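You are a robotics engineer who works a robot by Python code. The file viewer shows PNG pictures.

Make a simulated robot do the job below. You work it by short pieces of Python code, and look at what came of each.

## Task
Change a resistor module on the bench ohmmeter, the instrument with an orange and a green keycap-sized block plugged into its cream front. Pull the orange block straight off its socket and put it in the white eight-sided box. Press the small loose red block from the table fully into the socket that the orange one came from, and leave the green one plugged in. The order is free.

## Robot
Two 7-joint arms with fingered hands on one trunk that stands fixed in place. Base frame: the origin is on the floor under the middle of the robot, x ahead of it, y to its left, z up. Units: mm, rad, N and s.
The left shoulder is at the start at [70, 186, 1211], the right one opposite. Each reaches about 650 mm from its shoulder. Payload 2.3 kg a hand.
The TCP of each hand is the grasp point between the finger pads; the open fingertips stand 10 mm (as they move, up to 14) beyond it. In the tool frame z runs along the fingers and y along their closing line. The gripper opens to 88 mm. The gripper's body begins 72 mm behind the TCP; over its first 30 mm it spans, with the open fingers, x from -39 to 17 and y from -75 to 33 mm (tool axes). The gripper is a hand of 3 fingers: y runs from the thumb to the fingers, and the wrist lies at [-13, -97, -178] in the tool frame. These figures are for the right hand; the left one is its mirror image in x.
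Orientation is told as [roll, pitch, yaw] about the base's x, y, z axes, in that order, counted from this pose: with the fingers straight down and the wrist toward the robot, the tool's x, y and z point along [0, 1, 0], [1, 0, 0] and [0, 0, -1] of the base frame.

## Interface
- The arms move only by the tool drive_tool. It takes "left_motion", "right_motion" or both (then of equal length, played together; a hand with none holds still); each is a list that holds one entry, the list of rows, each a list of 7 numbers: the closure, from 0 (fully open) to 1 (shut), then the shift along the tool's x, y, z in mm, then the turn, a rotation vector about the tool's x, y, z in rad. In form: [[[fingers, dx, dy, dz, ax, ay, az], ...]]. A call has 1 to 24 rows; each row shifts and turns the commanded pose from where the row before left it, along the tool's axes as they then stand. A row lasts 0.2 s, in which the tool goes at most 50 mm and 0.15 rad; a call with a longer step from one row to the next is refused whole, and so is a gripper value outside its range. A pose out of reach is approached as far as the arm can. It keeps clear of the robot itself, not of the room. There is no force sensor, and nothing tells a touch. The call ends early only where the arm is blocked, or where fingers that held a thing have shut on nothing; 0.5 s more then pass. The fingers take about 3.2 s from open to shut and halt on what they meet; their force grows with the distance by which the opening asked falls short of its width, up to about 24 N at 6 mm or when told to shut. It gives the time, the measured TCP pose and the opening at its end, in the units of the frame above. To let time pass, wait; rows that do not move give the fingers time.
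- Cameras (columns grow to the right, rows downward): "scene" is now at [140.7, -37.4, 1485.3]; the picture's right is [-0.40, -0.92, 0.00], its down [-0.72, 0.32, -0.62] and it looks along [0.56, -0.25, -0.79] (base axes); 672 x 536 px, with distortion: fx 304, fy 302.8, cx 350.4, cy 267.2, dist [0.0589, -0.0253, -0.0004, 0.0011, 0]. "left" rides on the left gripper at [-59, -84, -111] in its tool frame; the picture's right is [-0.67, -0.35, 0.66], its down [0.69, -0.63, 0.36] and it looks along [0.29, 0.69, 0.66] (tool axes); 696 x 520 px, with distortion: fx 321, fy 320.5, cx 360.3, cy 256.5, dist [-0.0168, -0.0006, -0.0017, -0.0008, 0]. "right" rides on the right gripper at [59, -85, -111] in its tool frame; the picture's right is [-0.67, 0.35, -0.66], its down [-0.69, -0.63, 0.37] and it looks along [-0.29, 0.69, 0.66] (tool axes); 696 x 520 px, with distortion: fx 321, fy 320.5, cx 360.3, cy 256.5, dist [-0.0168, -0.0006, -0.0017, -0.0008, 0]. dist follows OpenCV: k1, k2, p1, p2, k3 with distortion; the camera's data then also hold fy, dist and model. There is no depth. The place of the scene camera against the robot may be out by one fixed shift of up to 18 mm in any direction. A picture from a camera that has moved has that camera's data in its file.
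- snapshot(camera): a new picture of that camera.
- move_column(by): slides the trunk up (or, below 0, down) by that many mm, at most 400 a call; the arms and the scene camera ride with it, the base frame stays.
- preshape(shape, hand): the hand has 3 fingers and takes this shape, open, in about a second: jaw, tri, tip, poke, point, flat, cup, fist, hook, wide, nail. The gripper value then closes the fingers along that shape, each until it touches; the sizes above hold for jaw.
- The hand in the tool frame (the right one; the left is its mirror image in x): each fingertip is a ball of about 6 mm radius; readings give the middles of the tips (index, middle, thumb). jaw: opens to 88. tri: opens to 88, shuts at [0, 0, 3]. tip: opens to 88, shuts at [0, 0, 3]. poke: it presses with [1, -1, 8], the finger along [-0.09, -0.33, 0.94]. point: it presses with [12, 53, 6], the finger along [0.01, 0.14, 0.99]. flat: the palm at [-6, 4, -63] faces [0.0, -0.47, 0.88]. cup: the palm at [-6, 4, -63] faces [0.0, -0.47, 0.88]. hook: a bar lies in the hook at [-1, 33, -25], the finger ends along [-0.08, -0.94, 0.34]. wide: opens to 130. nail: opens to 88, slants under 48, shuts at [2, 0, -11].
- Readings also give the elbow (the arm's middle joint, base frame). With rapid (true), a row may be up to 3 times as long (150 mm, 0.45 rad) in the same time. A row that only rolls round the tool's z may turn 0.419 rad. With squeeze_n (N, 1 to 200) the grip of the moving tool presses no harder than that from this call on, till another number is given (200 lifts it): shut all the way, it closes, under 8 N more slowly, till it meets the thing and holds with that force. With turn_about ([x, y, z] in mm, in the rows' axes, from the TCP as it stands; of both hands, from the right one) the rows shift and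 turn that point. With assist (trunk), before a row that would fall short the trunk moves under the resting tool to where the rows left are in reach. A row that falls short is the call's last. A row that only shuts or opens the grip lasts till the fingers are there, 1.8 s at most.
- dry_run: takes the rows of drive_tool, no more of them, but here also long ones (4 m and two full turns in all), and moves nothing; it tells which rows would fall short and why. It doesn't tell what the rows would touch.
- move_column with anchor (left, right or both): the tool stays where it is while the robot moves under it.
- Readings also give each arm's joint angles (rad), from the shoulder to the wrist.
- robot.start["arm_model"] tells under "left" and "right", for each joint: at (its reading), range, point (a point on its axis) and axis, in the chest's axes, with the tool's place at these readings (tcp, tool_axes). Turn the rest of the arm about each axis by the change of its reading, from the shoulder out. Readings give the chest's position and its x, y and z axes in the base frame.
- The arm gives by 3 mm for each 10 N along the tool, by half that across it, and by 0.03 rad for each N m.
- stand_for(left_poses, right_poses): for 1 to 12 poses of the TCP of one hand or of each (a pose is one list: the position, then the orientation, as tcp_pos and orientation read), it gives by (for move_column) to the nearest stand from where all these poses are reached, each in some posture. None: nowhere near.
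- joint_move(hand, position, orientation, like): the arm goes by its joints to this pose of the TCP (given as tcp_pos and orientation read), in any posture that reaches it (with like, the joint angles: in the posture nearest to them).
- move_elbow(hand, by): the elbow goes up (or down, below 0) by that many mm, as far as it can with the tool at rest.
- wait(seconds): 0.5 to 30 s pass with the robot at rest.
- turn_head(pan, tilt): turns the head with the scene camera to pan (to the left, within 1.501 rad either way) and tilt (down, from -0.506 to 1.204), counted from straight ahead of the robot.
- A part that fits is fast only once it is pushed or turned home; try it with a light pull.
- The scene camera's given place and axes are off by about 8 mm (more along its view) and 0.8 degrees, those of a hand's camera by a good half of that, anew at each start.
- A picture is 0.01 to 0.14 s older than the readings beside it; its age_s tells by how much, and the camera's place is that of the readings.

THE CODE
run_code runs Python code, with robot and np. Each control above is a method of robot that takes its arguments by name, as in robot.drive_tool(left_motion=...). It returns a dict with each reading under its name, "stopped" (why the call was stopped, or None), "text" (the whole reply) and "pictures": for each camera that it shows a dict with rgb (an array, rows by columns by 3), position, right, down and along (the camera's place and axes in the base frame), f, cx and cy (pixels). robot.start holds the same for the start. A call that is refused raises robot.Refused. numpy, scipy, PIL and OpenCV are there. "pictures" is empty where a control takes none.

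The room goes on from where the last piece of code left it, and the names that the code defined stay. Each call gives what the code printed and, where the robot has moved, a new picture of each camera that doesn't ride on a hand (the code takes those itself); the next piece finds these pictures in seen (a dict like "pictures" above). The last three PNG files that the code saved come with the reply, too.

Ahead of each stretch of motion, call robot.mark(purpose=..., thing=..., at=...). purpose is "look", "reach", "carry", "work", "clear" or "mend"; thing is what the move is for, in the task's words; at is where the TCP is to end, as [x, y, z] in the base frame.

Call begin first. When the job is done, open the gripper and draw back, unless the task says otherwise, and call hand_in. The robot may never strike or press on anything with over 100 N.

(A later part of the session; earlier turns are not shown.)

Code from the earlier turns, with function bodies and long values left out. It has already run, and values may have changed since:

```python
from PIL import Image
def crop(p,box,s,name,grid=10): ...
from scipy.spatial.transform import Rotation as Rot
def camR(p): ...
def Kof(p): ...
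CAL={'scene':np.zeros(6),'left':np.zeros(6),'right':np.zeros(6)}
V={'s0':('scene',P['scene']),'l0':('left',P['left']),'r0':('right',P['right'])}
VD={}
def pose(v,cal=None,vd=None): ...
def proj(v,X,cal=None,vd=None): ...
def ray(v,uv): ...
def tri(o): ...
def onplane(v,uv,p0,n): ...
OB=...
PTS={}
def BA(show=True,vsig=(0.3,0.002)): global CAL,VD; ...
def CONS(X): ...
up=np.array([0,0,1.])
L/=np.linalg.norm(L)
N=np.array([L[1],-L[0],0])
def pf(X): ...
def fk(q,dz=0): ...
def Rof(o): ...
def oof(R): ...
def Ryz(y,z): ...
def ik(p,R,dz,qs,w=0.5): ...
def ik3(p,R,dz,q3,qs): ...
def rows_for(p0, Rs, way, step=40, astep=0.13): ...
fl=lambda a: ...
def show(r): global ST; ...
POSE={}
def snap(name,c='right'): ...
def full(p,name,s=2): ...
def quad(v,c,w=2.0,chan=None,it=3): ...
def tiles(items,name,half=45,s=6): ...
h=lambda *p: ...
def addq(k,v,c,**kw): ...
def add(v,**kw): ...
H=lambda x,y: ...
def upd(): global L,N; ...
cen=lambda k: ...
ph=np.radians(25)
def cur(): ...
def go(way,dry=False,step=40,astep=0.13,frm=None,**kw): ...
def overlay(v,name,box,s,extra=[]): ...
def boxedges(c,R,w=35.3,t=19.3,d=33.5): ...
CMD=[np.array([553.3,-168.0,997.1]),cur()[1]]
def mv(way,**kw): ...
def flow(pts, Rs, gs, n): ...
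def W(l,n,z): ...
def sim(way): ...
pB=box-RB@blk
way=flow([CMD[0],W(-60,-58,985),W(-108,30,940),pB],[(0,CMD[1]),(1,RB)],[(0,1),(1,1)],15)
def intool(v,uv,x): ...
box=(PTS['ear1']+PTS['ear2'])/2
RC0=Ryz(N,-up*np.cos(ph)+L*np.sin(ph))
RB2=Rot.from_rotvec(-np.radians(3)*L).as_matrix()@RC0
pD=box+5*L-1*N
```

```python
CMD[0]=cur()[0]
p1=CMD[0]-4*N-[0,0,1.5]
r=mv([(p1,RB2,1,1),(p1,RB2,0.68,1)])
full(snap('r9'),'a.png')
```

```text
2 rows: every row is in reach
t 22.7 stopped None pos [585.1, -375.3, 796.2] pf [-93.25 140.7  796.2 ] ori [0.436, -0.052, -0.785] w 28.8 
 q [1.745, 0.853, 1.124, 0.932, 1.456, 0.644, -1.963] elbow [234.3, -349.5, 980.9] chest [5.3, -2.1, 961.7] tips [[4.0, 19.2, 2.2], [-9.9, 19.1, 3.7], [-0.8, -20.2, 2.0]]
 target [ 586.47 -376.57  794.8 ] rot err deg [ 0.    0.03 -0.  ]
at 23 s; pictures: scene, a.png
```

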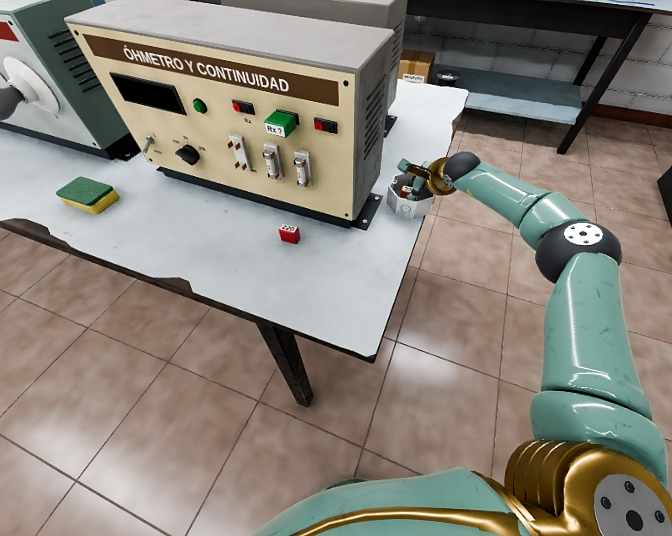

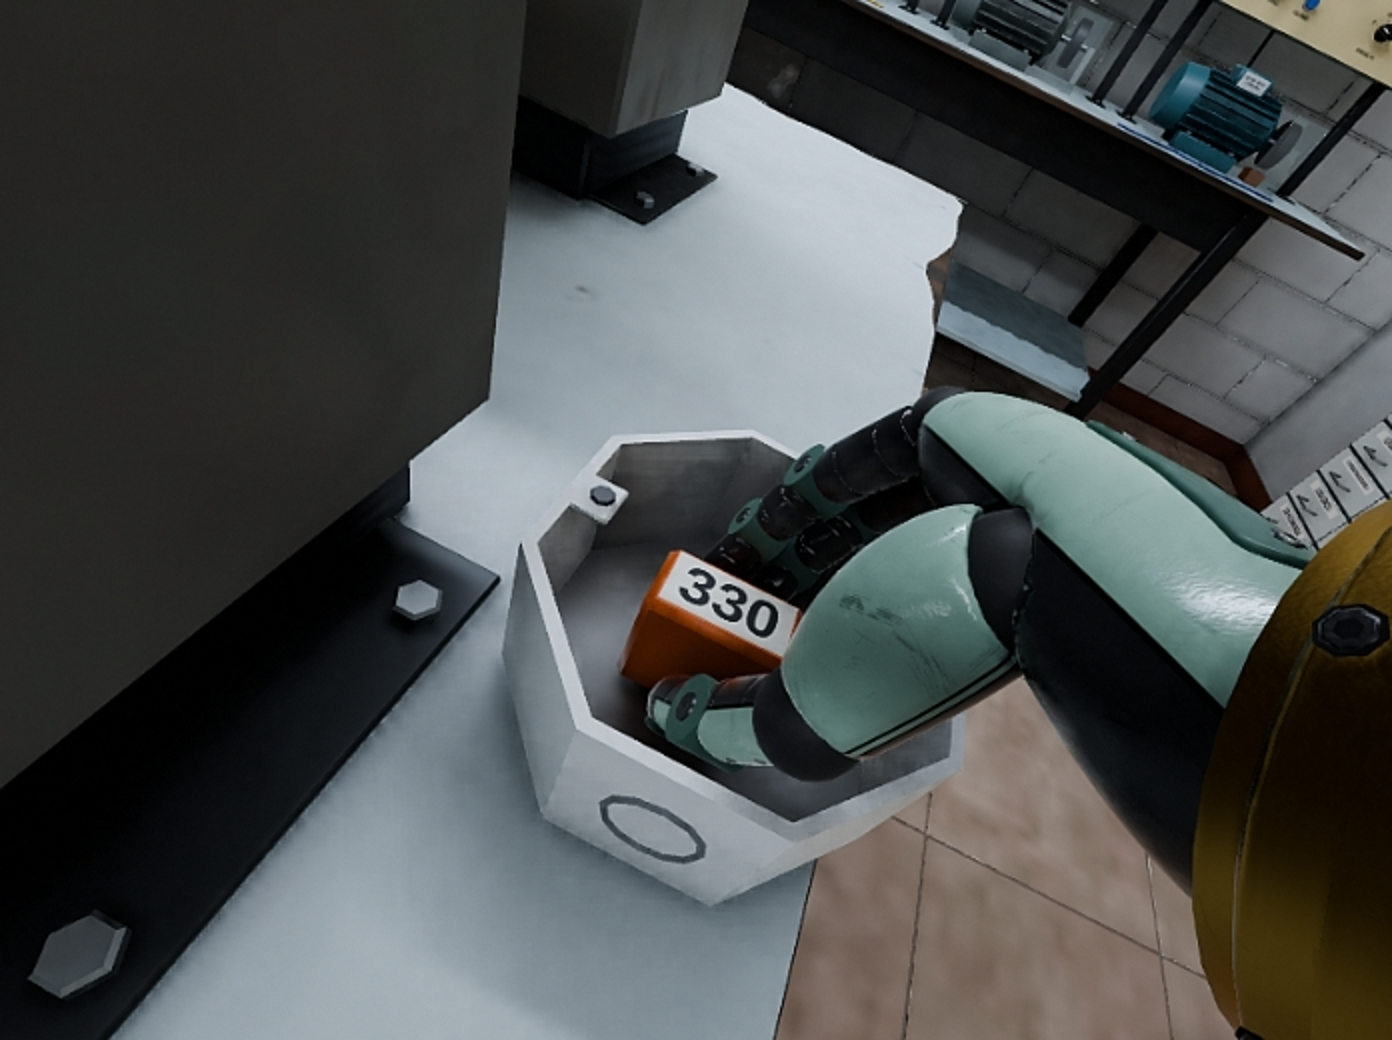

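```python
print('fuse bottom front',pf(tri({'r2':H(335,580),'r3':H(120,1020)})),'holder bottom',pf(tri({'r2':H(372,606),'s2':(310,186)})))
print('fuse top',pf(tri({'r2':H(410,478),'r3':H(320,780),'r4':H(370,780)})))
for nm,uv,x in[('mcp',H(940,388),3),('back1',H(1000,395),0),('back2',H(1100,421),-3),('back3',H(1200,475),-6),('pip',H(815,437),6)]:
    t=intool('r4',uv,x); print(nm,t,'at grasp',pf(cen('r')-13*up+RC0@t))
ed=PTS['rL0']+PTS['rL3']-PTS['rL1']-PTS['rL2']; ed[2]=0; Lr=ed/np.linalg.norm(ed); Nr=np.array([Lr[1],-Lr[0],0]); print(np.degrees(np.arctan2(Nr[1],Nr[0])))
RC=Ryz(Nr,-up*np.cos(ph)+Lr*np.sin(ph)); pC=cen('r')-13*up
pCpre=pC-42*Lr+18*up-3*Nr
CMD[0]=cur()[0]
pU=CMD[0]+[0,0,42]-3*L
way=flow([pU,W(-97,120,862),W(-92,20,866),W(-62,-58,852),W(0,-74,830),pCpre],[(0,RB2),(1,RC)],[(0,.68),(.15,.68),(.6,.55),(1,.55)],13)
sim(way); mv([(pU,RB2,.68,3)]+way+[(pC,RC,.55,4)],dry=True)
```

```text
fuse bottom front [ 76.35 -23.9  884.14] holder bottom [ 59.61 -21.66 887.85]
fuse top [ 76.36 -30.97 934.4 ]
mcp [  3.    57.68 -57.27] at grasp [ 78.21  -2.23 844.92]
back1 [ -0.    44.25 -71.96] at grasp [ 69.28 -15.66 856.97]
back2 [ -3.    21.69 -90.2 ] at grasp [ 58.85 -38.22 872.23]
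back3 [  -6.      1.25 -101.49] at grasp [ 51.36 -58.66 881.19]
pip [  6.    65.76 -15.9 ] at grasp [ 98.41   5.85 808.7 ]
-42.37111211707328
pf [-97. 132. 850.] wr [-184.   27. 1001.] cam [-90.  41. 971.] [ 1.89  0.89  1.14  1.    1.47  0.8  -2.01] 0.0 [ 224. -349. 1002.]
pf [-97. 111. 868.] wr [-185.    7. 1019.] cam [-91.  20. 989.] [ 1.99  0.95  1.13  1.18  1.4   0.88 -1.9 ] 0.0 [ 209. -359. 1012.]
pf [-97.  84. 873.] wr [-185.  -18. 1025.] cam [-91.  -6. 995.] [ 2.06  1.02  1.12  1.38  1.31  0.95 -1.76] 0.0 [ 195. -369. 1016.]
pf [-95.  54. 871.] wr [-184.  -48. 1024.] cam [-90. -36. 994.] [ 2.1   1.08  1.11  1.58  1.22  1.02 -1.62] 0.0 [ 183. -376. 1015.]
pf [-92.  22. 866.] wr [-181.  -79. 1019.] cam [-87. -67. 989.] [ 2.12  1.12  1.11  1.76  1.15  1.09 -1.47] 0.0 [ 175. -381. 1014.]
pf [-87.  -9. 862.] wr [-176. -109. 1015.] cam [-82. -98. 985.] [ 2.14  1.12  1.11  1.92  1.1   1.16 -1.34] 0.0 [ 173. -382. 1015.]
pf [-78. -37. 858.] wr [-167. -136. 1011.] cam [ -73. -125.  981.] [ 2.14  1.09  1.11  2.02  1.07  1.22 -1.21] 0.0 [ 179. -378. 1018.]
pf [-62. -58. 852.] wr [-152. -156. 1006.] cam [ -58. -146.  976.] [ 2.11  1.02  1.12  2.06  1.05  1.25 -1.1 ] 0.0 [ 192. -368. 1023.]
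pf [-38. -70. 843.] wr [-128. -167.  998.] cam [ -34. -157.  968.] [ 2.06  0.9   1.13  2.03  1.04  1.26 -1.01] 0.0 [ 213. -351. 1027.]
pf [-10. -74. 833.] wr [-100. -170.  988.] cam [  -6. -161.  958.] [ 2.    0.78  1.14  1.93  1.03  1.23 -0.97] 0.0 [ 234. -330. 1026.]
pf [ 18. -72. 824.] wr [ -73. -166.  979.] cam [  21. -158.  949.] [ 1.94  0.66  1.15  1.78  1.03  1.19 -0.97] 0.0 [ 252. -309. 1022.]
pf [ 45. -65. 814.] wr [ -47. -158.  970.] cam [  48. -151.  940.] [ 1.89  0.56  1.16  1.62  1.04  1.14 -1.01] 0.0 [ 267. -288. 1015.]
pf [ 58. -61. 810.] wr [ -34. -154.  966.] cam [  60. -146.  935.] [ 1.86  0.51  1.16  1.52  1.06  1.11 -1.04] 0.0 [ 273. -277. 1011.]
20 rows: every row is in reach
at 23 s; pictures: scene
```

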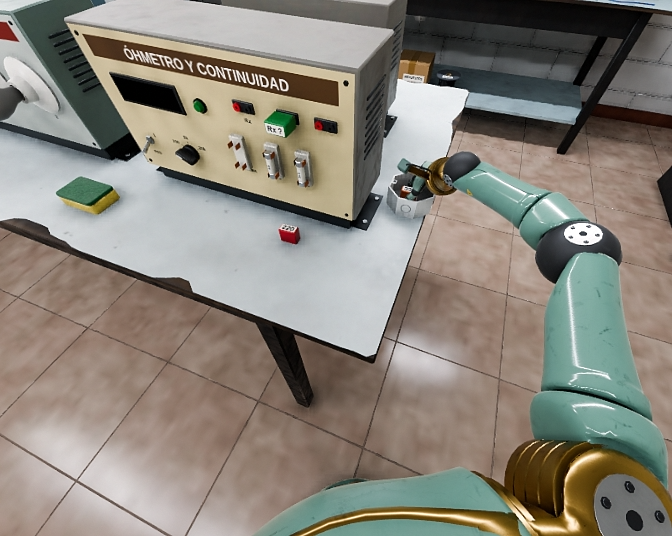

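```python
crop(V['r9'][1],(340,180,500,320),7,'a.png'); crop(V['s4'][1],(295,100,350,205),10,'b.png'); crop(V['r4'][1],(340,180,500,320),7,'c.png')
for f in('a.png','c.png'):
    a=np.array(Image.open(f)).astype(float)/255; Image.fromarray((a**0.5*255).astype(np.uint8)).save(f)
p,R=POSE['r4']
for nm,a,b in[('index pip disc',H(803,456),(306.5,119.5)),('index mcp',H(937,412),(311.3,142))]: print(nm,R.T@(tri({'r4':a,'s4':b})-p))
for nm,uv in[('idx band',(311,116.5)),('mid band',(324.3,108)),('mid top',(324.3,105.5)),('idx mcp',(311.3,142)),('mid mcp',(324.7,139.3))]:
    print(nm,[(R.T@(onplane('s4',uv,p+R[:,2]*z,R[:,2])-p)).round(1) for z in((-15,-20,-25,-30) if 'mcp' not in nm else(-50,-55,-60,-65))])
```

```text
index pip disc [ 15.18  34.31 -29.98]
index mcp [ 10.91  25.13 -66.74]
idx band [array([ 10. ,  30.6, -15. ]), array([  9.7,  33.2, -20. ]), array([  9.5,  35.7, -25. ]), array([  9.2,  38.2, -30. ])]
mid band [array([ -8.6,  41.4, -15. ]), array([ -8.6,  43.8, -20. ]), array([ -8.7,  46.2, -25. ]), array([ -8.7,  48.6, -30. ])]
mid top [array([ -8.8,  44.6, -15. ]), array([ -8.8,  46.9, -20. ]), array([ -8.9,  49.3, -25. ]), array([ -8.9,  51.6, -30. ])]
idx mcp [array([ 10.9,  14.8, -50. ]), array([ 10.6,  17.7, -55. ]), array([ 10.3,  20.7, -60. ]), array([ 10. ,  23.6, -65. ])]
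mid mcp [array([ -7.1,  18.1, -50. ]), array([ -7.1,  21. , -55. ]), array([ -7.2,  23.9, -60. ]), array([ -7.3,  26.8, -65. ])]
at 23 s; pictures: b.png, a.png, c.png
```

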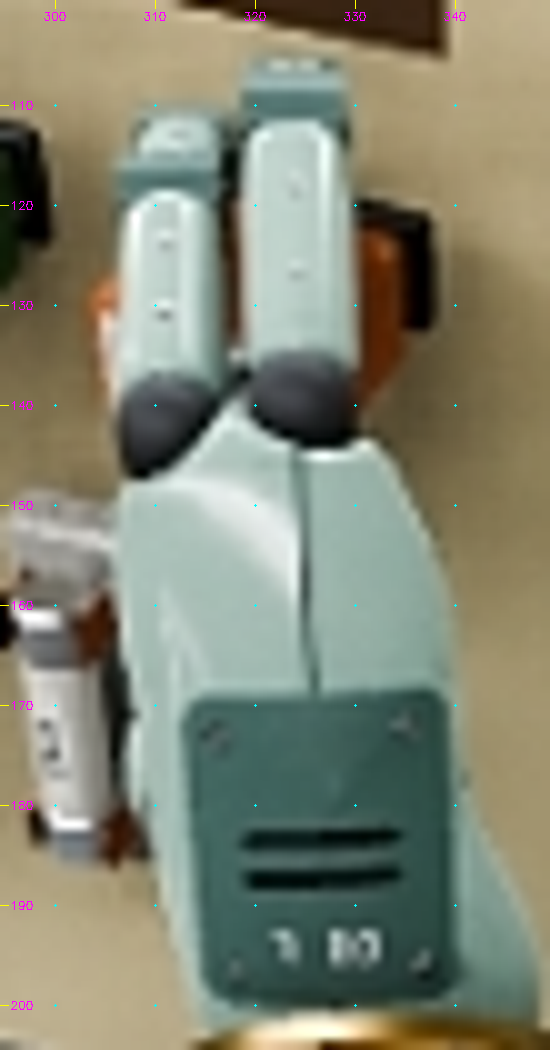

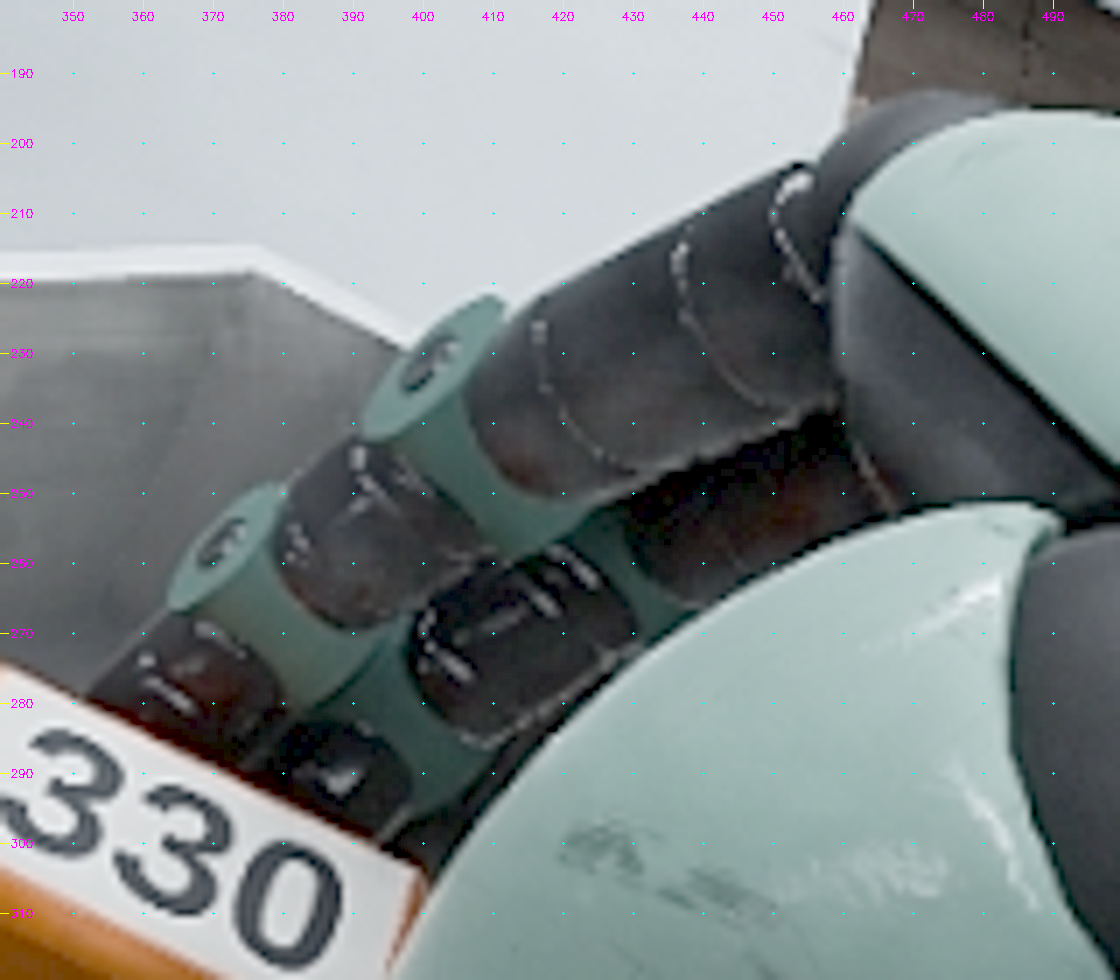

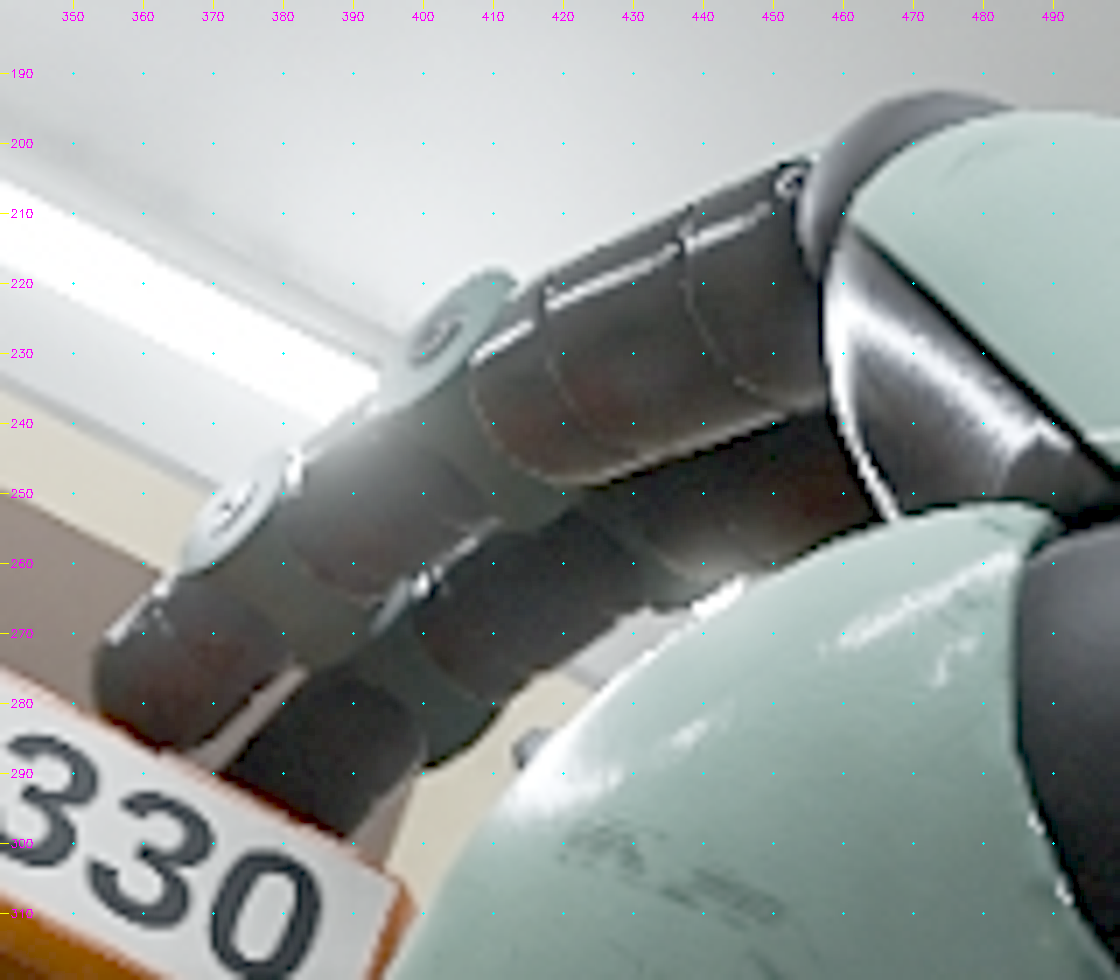

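```python
pCpre=pC-42*Lr+18*up-6*Nr
pU=CMD[0]+[0,0,40]-3*L-1*N
way=flow([pU,W(-97,120,860),W(-94,20,864),W(-62,-64,852),W(0,-80,830),pCpre],[(0,RB2),(1,RC)],[(0,.68),(.15,.68),(.4,.6),(1,.6)],13)
robot.mark(purpose='clear',thing='orange block',at=fl(pU))
r=mv([(pU,RB2,.68,3)])
robot.mark(purpose='reach',thing='red block',at=fl(pC))
r=mv(way)
full(snap('r10'),'a.png'); snap('s10','scene'); crop(V['s10'][1],(240,120,460,280),5,'c.png')
RR=Ryz(Nr,-up)
overlay('r10','b.png',(200,200,440,400),5,boxedges(cen('r'),RR))
```

```text
3 rows: every row is in reach
t 23.9 stopped None pos [581.5, -377.8, 836.2] pf [-97.56 139.92 836.2 ] ori [0.436, -0.052, -0.785] w 29.3 
 q [1.852, 0.873, 1.141, 0.949, 1.489, 0.752, -2.025] elbow [228.0, -348.6, 996.7] chest [5.3, -2.1, 961.7] tips [[4.9, 20.5, 3.4], [-9.9, 19.1, 3.7], [-0.8, -20.2, 2.0]]
 target [ 582.27 -376.72  836.2 ] rot err deg [ 0.    0.03 -0.  ]
13 rows: every row is in reach
t 27.5 stopped None pos [546.1, -124.2, 809.8] pf [ 56.81 -64.37 809.8 ] ori [0.433, 0.002, -0.745] w 34.7 
 q [1.874, 0.504, 1.155, 1.546, 1.061, 1.126, -1.016] elbow [275.0, -277.6, 1015.8] chest [6.4, 1.1, 959.8] tips [[4.1, 23.9, 2.4], [-9.0, 22.6, 4.6], [0.7, -23.8, 1.8]]
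 target [ 546.82 -124.01  809.75] rot err deg [-0.06  0.21 -0.31]
at 27 s; pictures: scene, a.png, c.png, b.png
```

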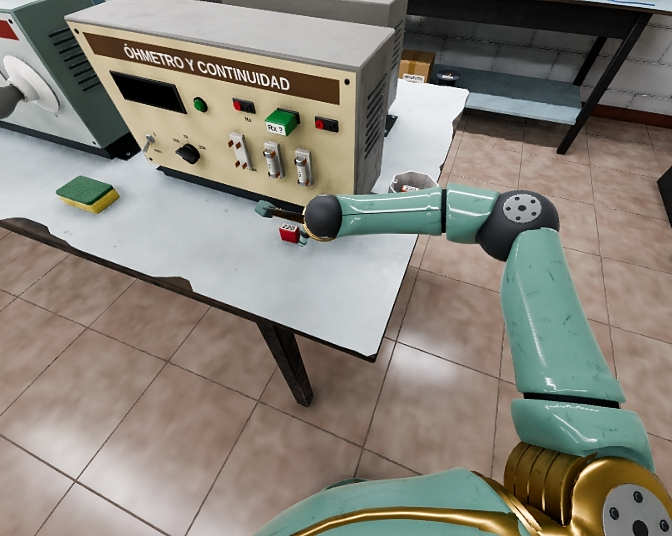

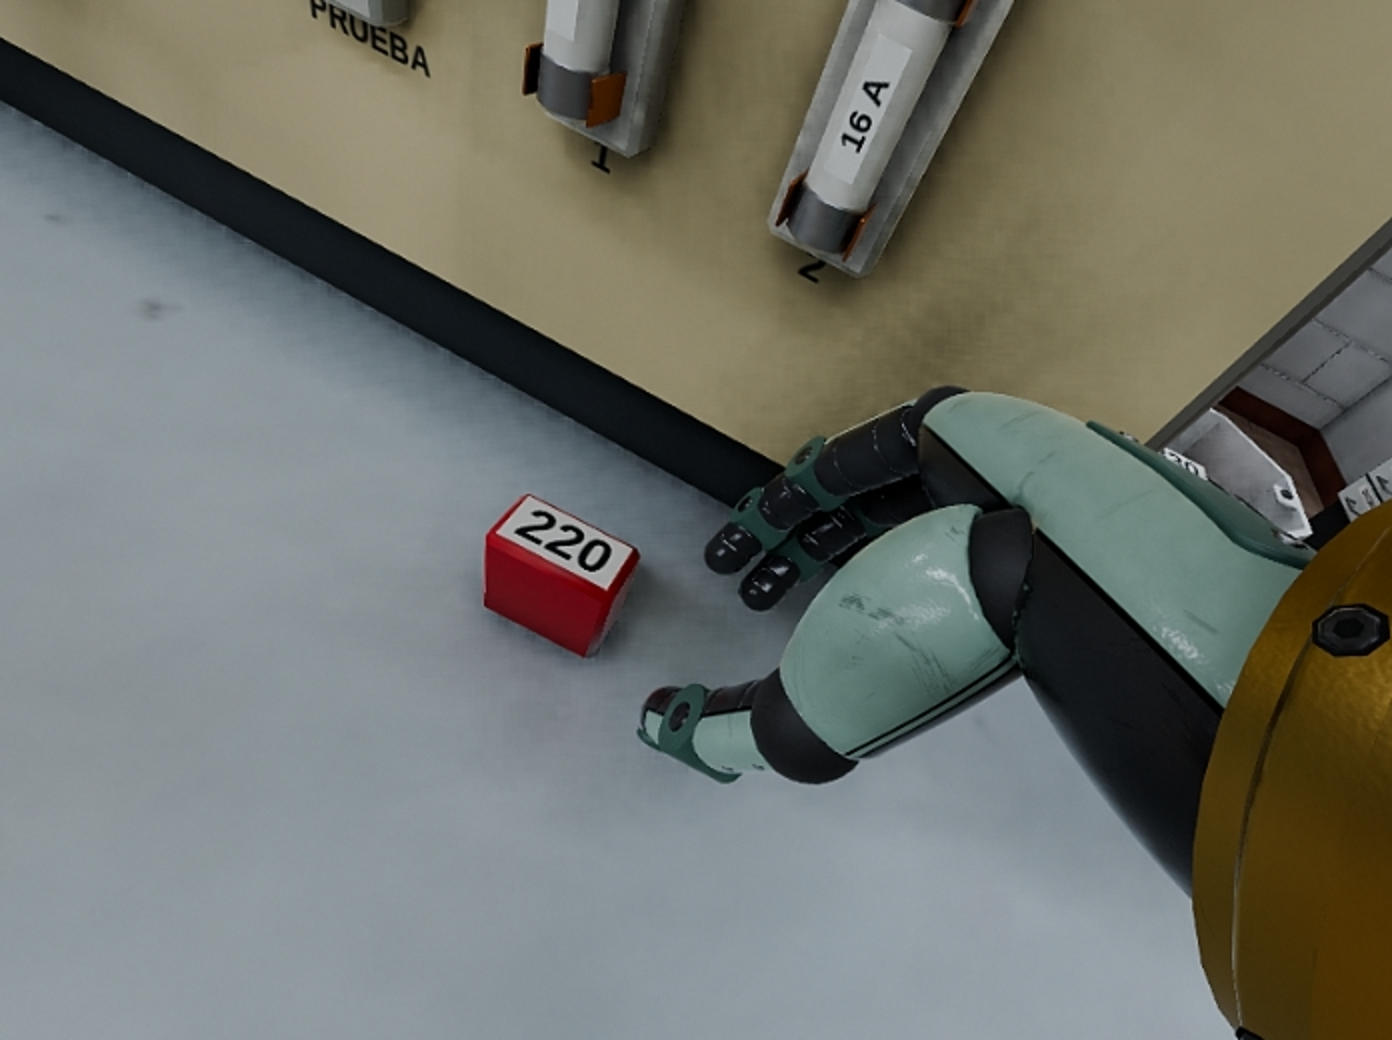

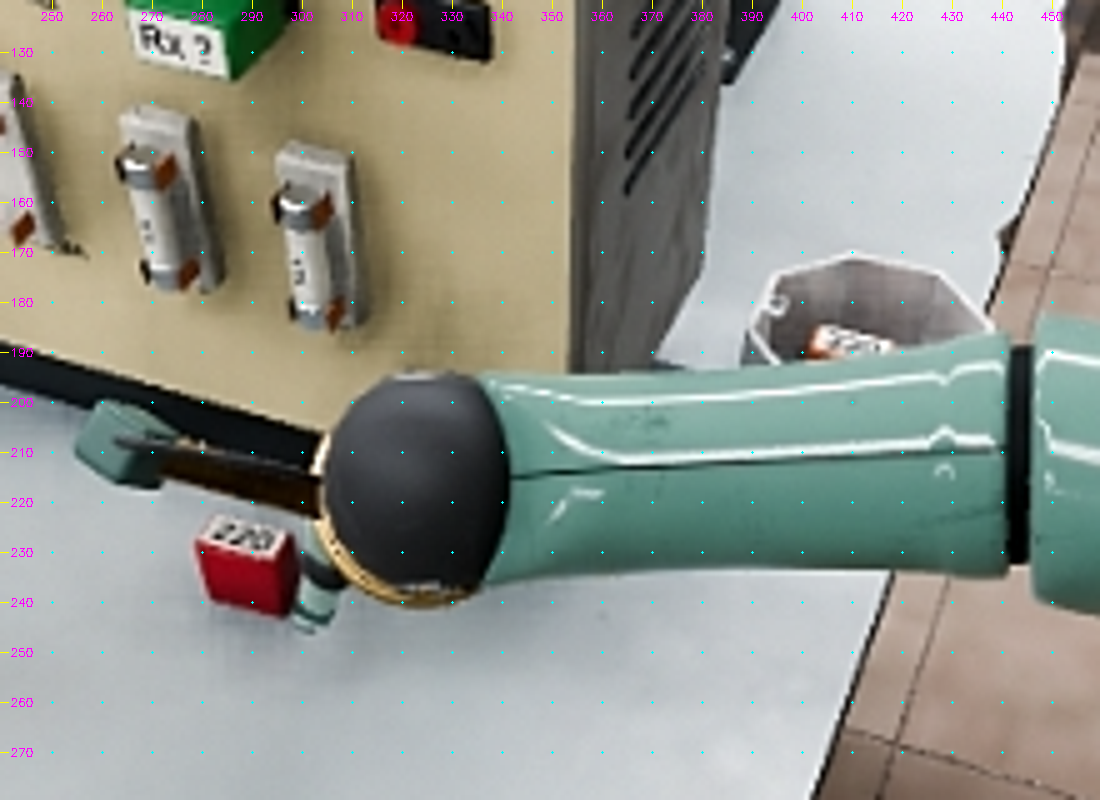

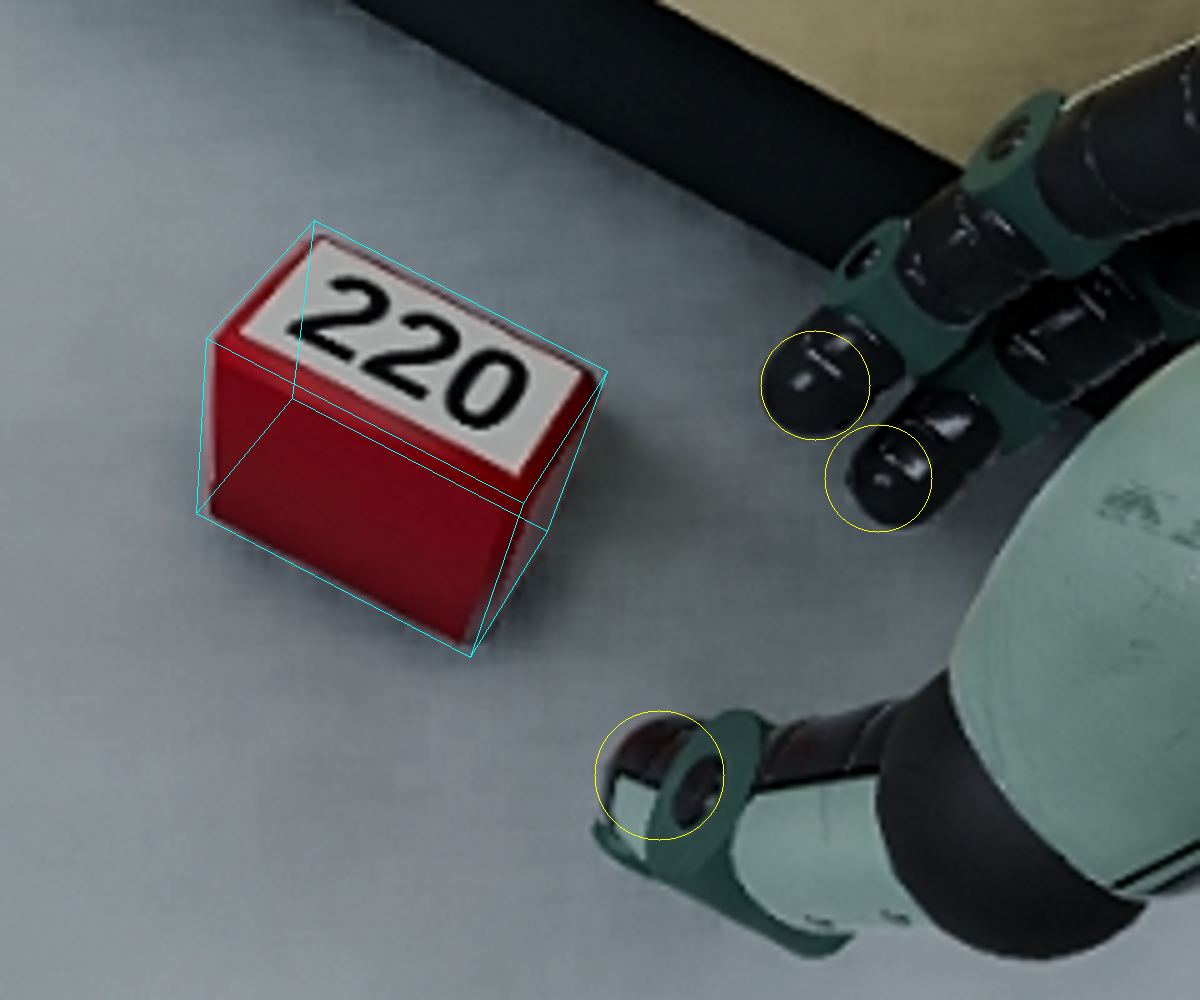

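```python
addq('r','r10',h((529,495),(634,548),(608,589),(496,532)),chan=1)
add('r10',stain=H(150,310),stain2=H(52,217))
g5=proj('r5',np.array([PTS[f'gL{i}'] for i in range(4)])); g5+=np.array([240+101/5-.5,200+310/5-.5])-g5[2]
addq('g','r5',g5)
add('r5',oL0=(240+509/5-.5,200+366/5-.5),oL3=(240+441/5-.5,200+486/5-.5))
BA(False,vsig=(0.6,0.002)); upd(); print(CAL['right'][:3],VD['r5'],VD['r10'])
ed=PTS['rL0']+PTS['rL3']-PTS['rL1']-PTS['rL2']; ed[2]=0; Lr=ed/np.linalg.norm(ed); Nr=np.array([Lr[1],-Lr[0],0]); print(np.degrees(np.arctan2(Nr[1],Nr[0])))
RR=Ryz(Nr,-up); RP=Ryz(up,N)
CT=np.mean([POSE[v][1].T@(V[v][1]['position']-POSE[v][0]) for v in POSE if v[0]=='r'],0); print(CT)
def tcp_est(v):
    p,R=POSE[v]; return np.array(V[v][1]['position'])+camR(V[v][1])@VD.get(v,np.zeros(6))[:3]-R@CT
rel=RP.T@(tcp_est('r5')-cen('o')); print('grip on orange',rel)
RC=Ryz(Nr,-up*np.cos(ph)+Lr*np.sin(ph)); pC=cen('r')+RR@[rel[0],0,12.5]
CMD[0]=tcp_est('r10'); CMD[1]=cur()[1]; print(CMD[0],pC)
r=mv([(pC-26*Lr+9*up-1*Nr,RC,.6,1),(pC-7*Lr+2*up,RC,.6,1),(pC,RC,.6,2)])
snap('r11'); overlay('r11','b.png',(240,200,440,390),5,boxedges(cen('r'),RR))
```

```text
yaw -44.94781361253483
o [ 545.36 -157.31  995.3 ] [ 33.01 -41.63 995.3 ] [array([  48.53,  -41.68, 1002.98]), array([  17.49,  -42.04, 1003.17]), array([ 17.32, -41.42, 987.56]), array([ 48.7 , -41.38, 987.49])]
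g [ 591.47 -111.45  995.16] [ 98.03 -41.39 995.16] [array([ 113.47,  -41.34, 1002.77]), array([  82.27,  -42.06, 1002.71]), array([ 82.5 , -41.24, 987.45]), array([113.9 , -40.93, 987.7 ])]
r [579.41 -97.3  805.12] [ 99.53 -59.92 805.12] [array([115.55, -52.93, 804.72]), array([ 84.39, -51.53, 805.08]), array([ 83.54, -66.85, 805.34]), array([114.63, -68.38, 805.35])]
[-1.87 -0.74 -6.36] [ 0.43  0.11 -0.03 -0.    0.   -0.  ] [-0.11  0.02  0.05 -0.    0.    0.  ]
-42.25593814631438
[  58.25  -84.79 -111.46]
grip on orange [ 0.13  0.11 13.61]
[ 545.35 -125.41  809.63] [579.49 -97.21 792.62]
4 rows: every row is in reach
t 28.6 stopped None pos [580.5, -96.3, 793.5] pf [101.01 -59.86 793.5 ] ori [0.439, 0.001, -0.735] w 34.7 
 q [1.777, 0.309, 1.166, 1.227, 1.1, 1.042, -1.107] elbow [291.6, -236.4, 998.7] chest [6.5, 1.4, 959.8] tips [[4.1, 23.9, 2.4], [-9.0, 22.6, 4.6], [0.7, -23.8, 1.8]]
 target [579.49 -97.21 792.62] rot err deg [ 0.15 -0.06  0.14]
at 29 s; pictures: scene, b.png
```

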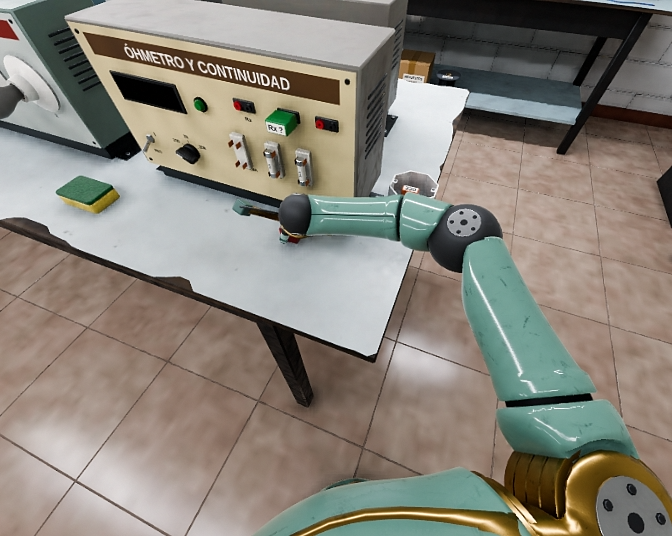

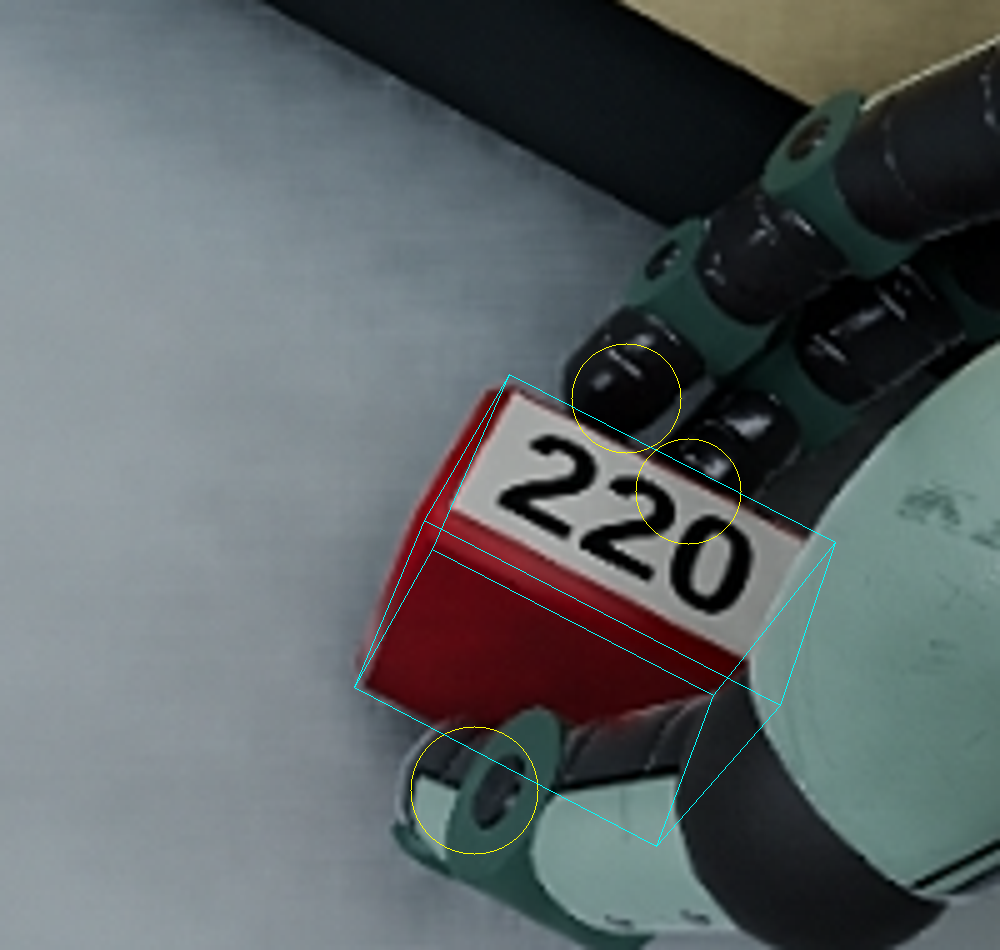

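```python
p1=CMD[0]-1.2*Lr-1.5*up
r=mv([(p1,RC,.65,1),(p1,RC,1,1)])
snap('r12'); overlay('r12','b.png',(240,200,440,390),5,boxedges(cen('r'),RR))
```

```text
2 rows: every row is in reach
t 30.6 stopped None pos [579.6, -96.5, 792.2] pf [100.23 -60.35 792.2 ] ori [0.44, -0.001, -0.735] w 13.2 
 q [1.775, 0.314, 1.162, 1.237, 1.094, 1.04, -1.098] elbow [289.5, -236.0, 994.2] chest [6.4, 1.5, 959.8] tips [[6.0, 11.0, 3.4], [-9.0, 10.7, 2.6], [1.2, -14.3, 2.0]]
 target [578.68 -98.1  791.12] rot err deg [ 0.12 -0.18  0.14]
at 31 s; pictures: scene, b.png
```

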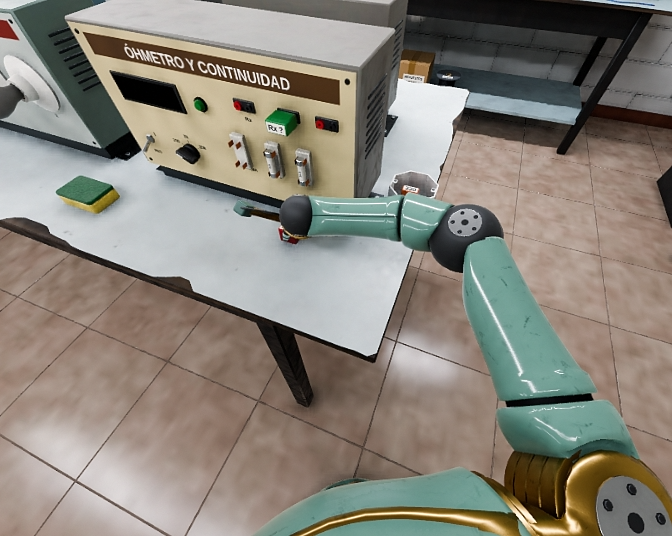

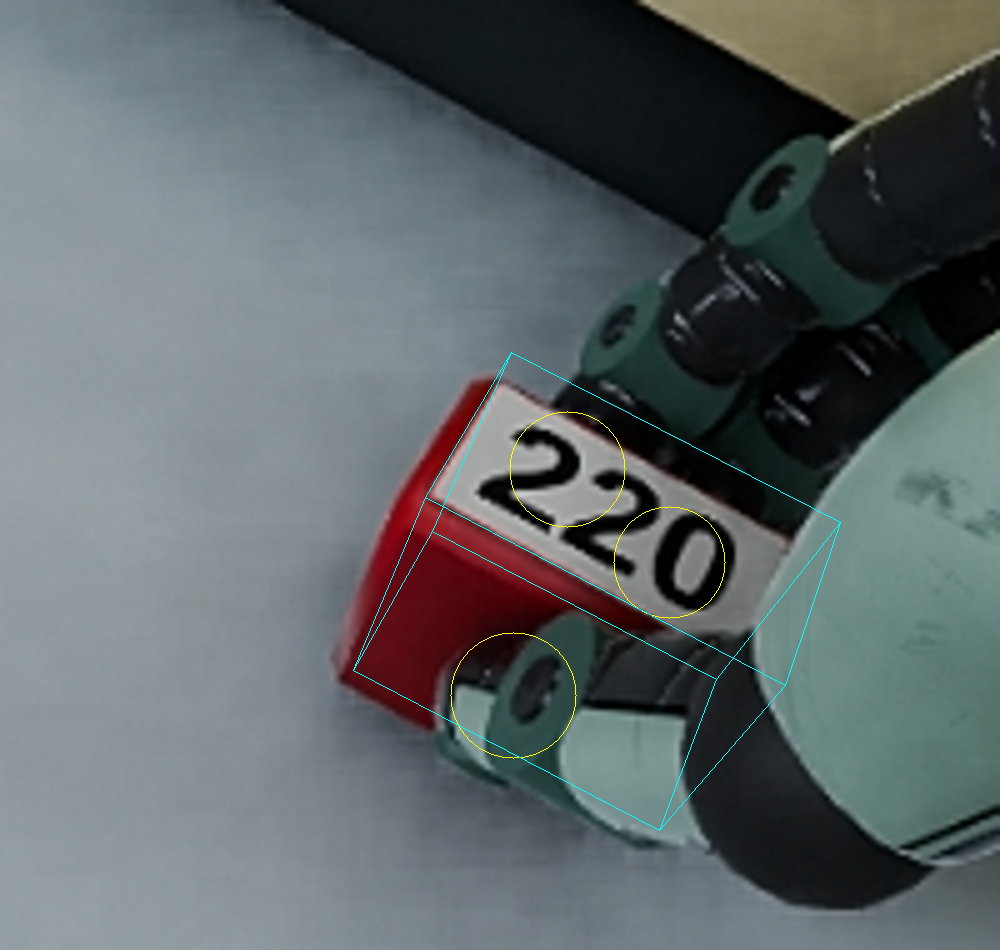

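```python
RA=Ryz(up,N*np.cos(ph)+L*np.sin(ph)); pS=cen('o')+13*N+1.5*up
CMD[0]=tcp_est('r12')
pl=CMD[0]+10*up-3*N
way=flow([pl,W(88,-85,822),W(55,-95,900),W(35,-82,972),pS-38*N],[(0,RC),(0.08,RC),(1,RA)],[(0,1),(1,1)],15)
sim(way)
robot.mark(purpose='carry',thing='red block',at=fl(pS-38*N))
r=mv([(CMD[0]+4*up,RC,1,1),(pl,RC,1,1)]+way)
full(snap('r13'),'a.png'); snap('s13','scene'); overlay('r13','b.png',(240,200,440,390),5)
crop(V['s13'][1],(275,100,365,180),9,'c.png')
```

```text
pf [ 98. -69. 807.] wr [   6. -162.  963.] cam [ 100. -154.  932.] [ 1.81  0.32  1.17  1.29  1.11  1.08 -1.09] 0.0 [ 288. -237. 1005.]
pf [ 91. -80. 816.] wr [  -0. -180.  968.] cam [  94. -171.  938.] [ 1.85  0.34  1.16  1.41  1.06  1.15 -1.  ] 0.0 [ 285. -241. 1014.]
pf [ 85. -88. 827.] wr [  -7. -206.  965.] cam [  87. -194.  937.] [ 1.9   0.33  1.12  1.55  0.94  1.25 -0.87] 0.0 [ 283. -239. 1023.]
pf [ 79. -94. 840.] wr [ -13. -228.  962.] cam [  81. -211.  936.] [ 1.94  0.31  1.09  1.65  0.85  1.35 -0.78] 0.0 [ 282. -235. 1031.]
pf [ 72. -96. 855.] wr [ -19. -244.  959.] cam [  75. -224.  935.] [ 1.98  0.29  1.05  1.73  0.78  1.45 -0.73] 0.0 [ 280. -231. 1039.]
pf [ 66. -97. 870.] wr [ -25. -257.  955.] cam [  69. -234.  935.] [ 2.01  0.27  1.02  1.79  0.72  1.54 -0.69] 0.0 [ 278. -226. 1046.]
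pf [ 60. -96. 886.] wr [ -31. -265.  951.] cam [  63. -240.  933.] [ 2.04  0.24  0.98  1.84  0.65  1.62 -0.66] 0.0 [ 277. -221. 1052.]
pf [ 54. -95. 902.] wr [ -36. -271.  945.] cam [  58. -244.  931.] [ 2.07  0.22  0.93  1.88  0.59  1.7  -0.65] 0.0 [ 275. -216. 1057.]
pf [ 49. -94. 918.] wr [ -41. -275.  939.] cam [  53. -245.  929.] [ 2.1   0.19  0.88  1.92  0.53  1.78 -0.64] 0.0 [ 273. -211. 1062.]
pf [ 44. -92. 933.] wr [ -46. -275.  932.] cam [  48. -244.  926.] [ 2.12  0.17  0.82  1.94  0.47  1.85 -0.63] 0.0 [ 272. -206. 1066.]
pf [ 40. -90. 948.] wr [ -50. -271.  925.] cam [  44. -240.  923.] [ 2.14  0.14  0.76  1.95  0.41  1.91 -0.63] 0.0 [ 271. -201. 1069.]
pf [ 37. -86. 963.] wr [ -52. -263.  917.] cam [  42. -231.  919.] [ 2.15  0.12  0.69  1.94  0.34  1.95 -0.63] 0.0 [ 270. -197. 1071.]
pf [ 34. -80. 977.] wr [ -54. -250.  910.] cam [  40. -219.  916.] [ 2.16  0.1   0.61  1.92  0.27  1.98 -0.63] 0.0 [ 270. -193. 1072.]
pf [ 33. -71. 990.] wr [ -54. -233.  903.] cam [  40. -202.  913.] [ 2.16  0.08  0.52  1.87  0.2   2.   -0.63] 0.0 [ 270. -191. 1071.]
pf [ 33. -67. 997.] wr [ -54. -222.  900.] cam [  40. -192.  912.] [ 2.16  0.06  0.47  1.84  0.17  2.01 -0.61] 0.0 [ 270. -188. 1071.]
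17 rows: every row is in reach
t 34.3 stopped None pos [526.3, -139.9, 997.2] pf [ 31.86 -67.42 997.2 ] ori [2.203, -1.563, -2.542] w 12.9 
 q [2.157, 0.087, 0.494, 1.854, 0.133, 2.025, -0.635] elbow [270.4, -194.7, 1071.3] chest [6.2, 1.6, 960.3] tips [[6.0, 11.0, 3.4], [-9.0, 10.7, 2.6], [1.2, -14.3, 2.0]]
 target [ 527.67 -139.64  996.8 ] rot err deg [ 0.25 -0.37  0.52]
at 34 s; pictures: scene, a.png, b.png, c.png
```

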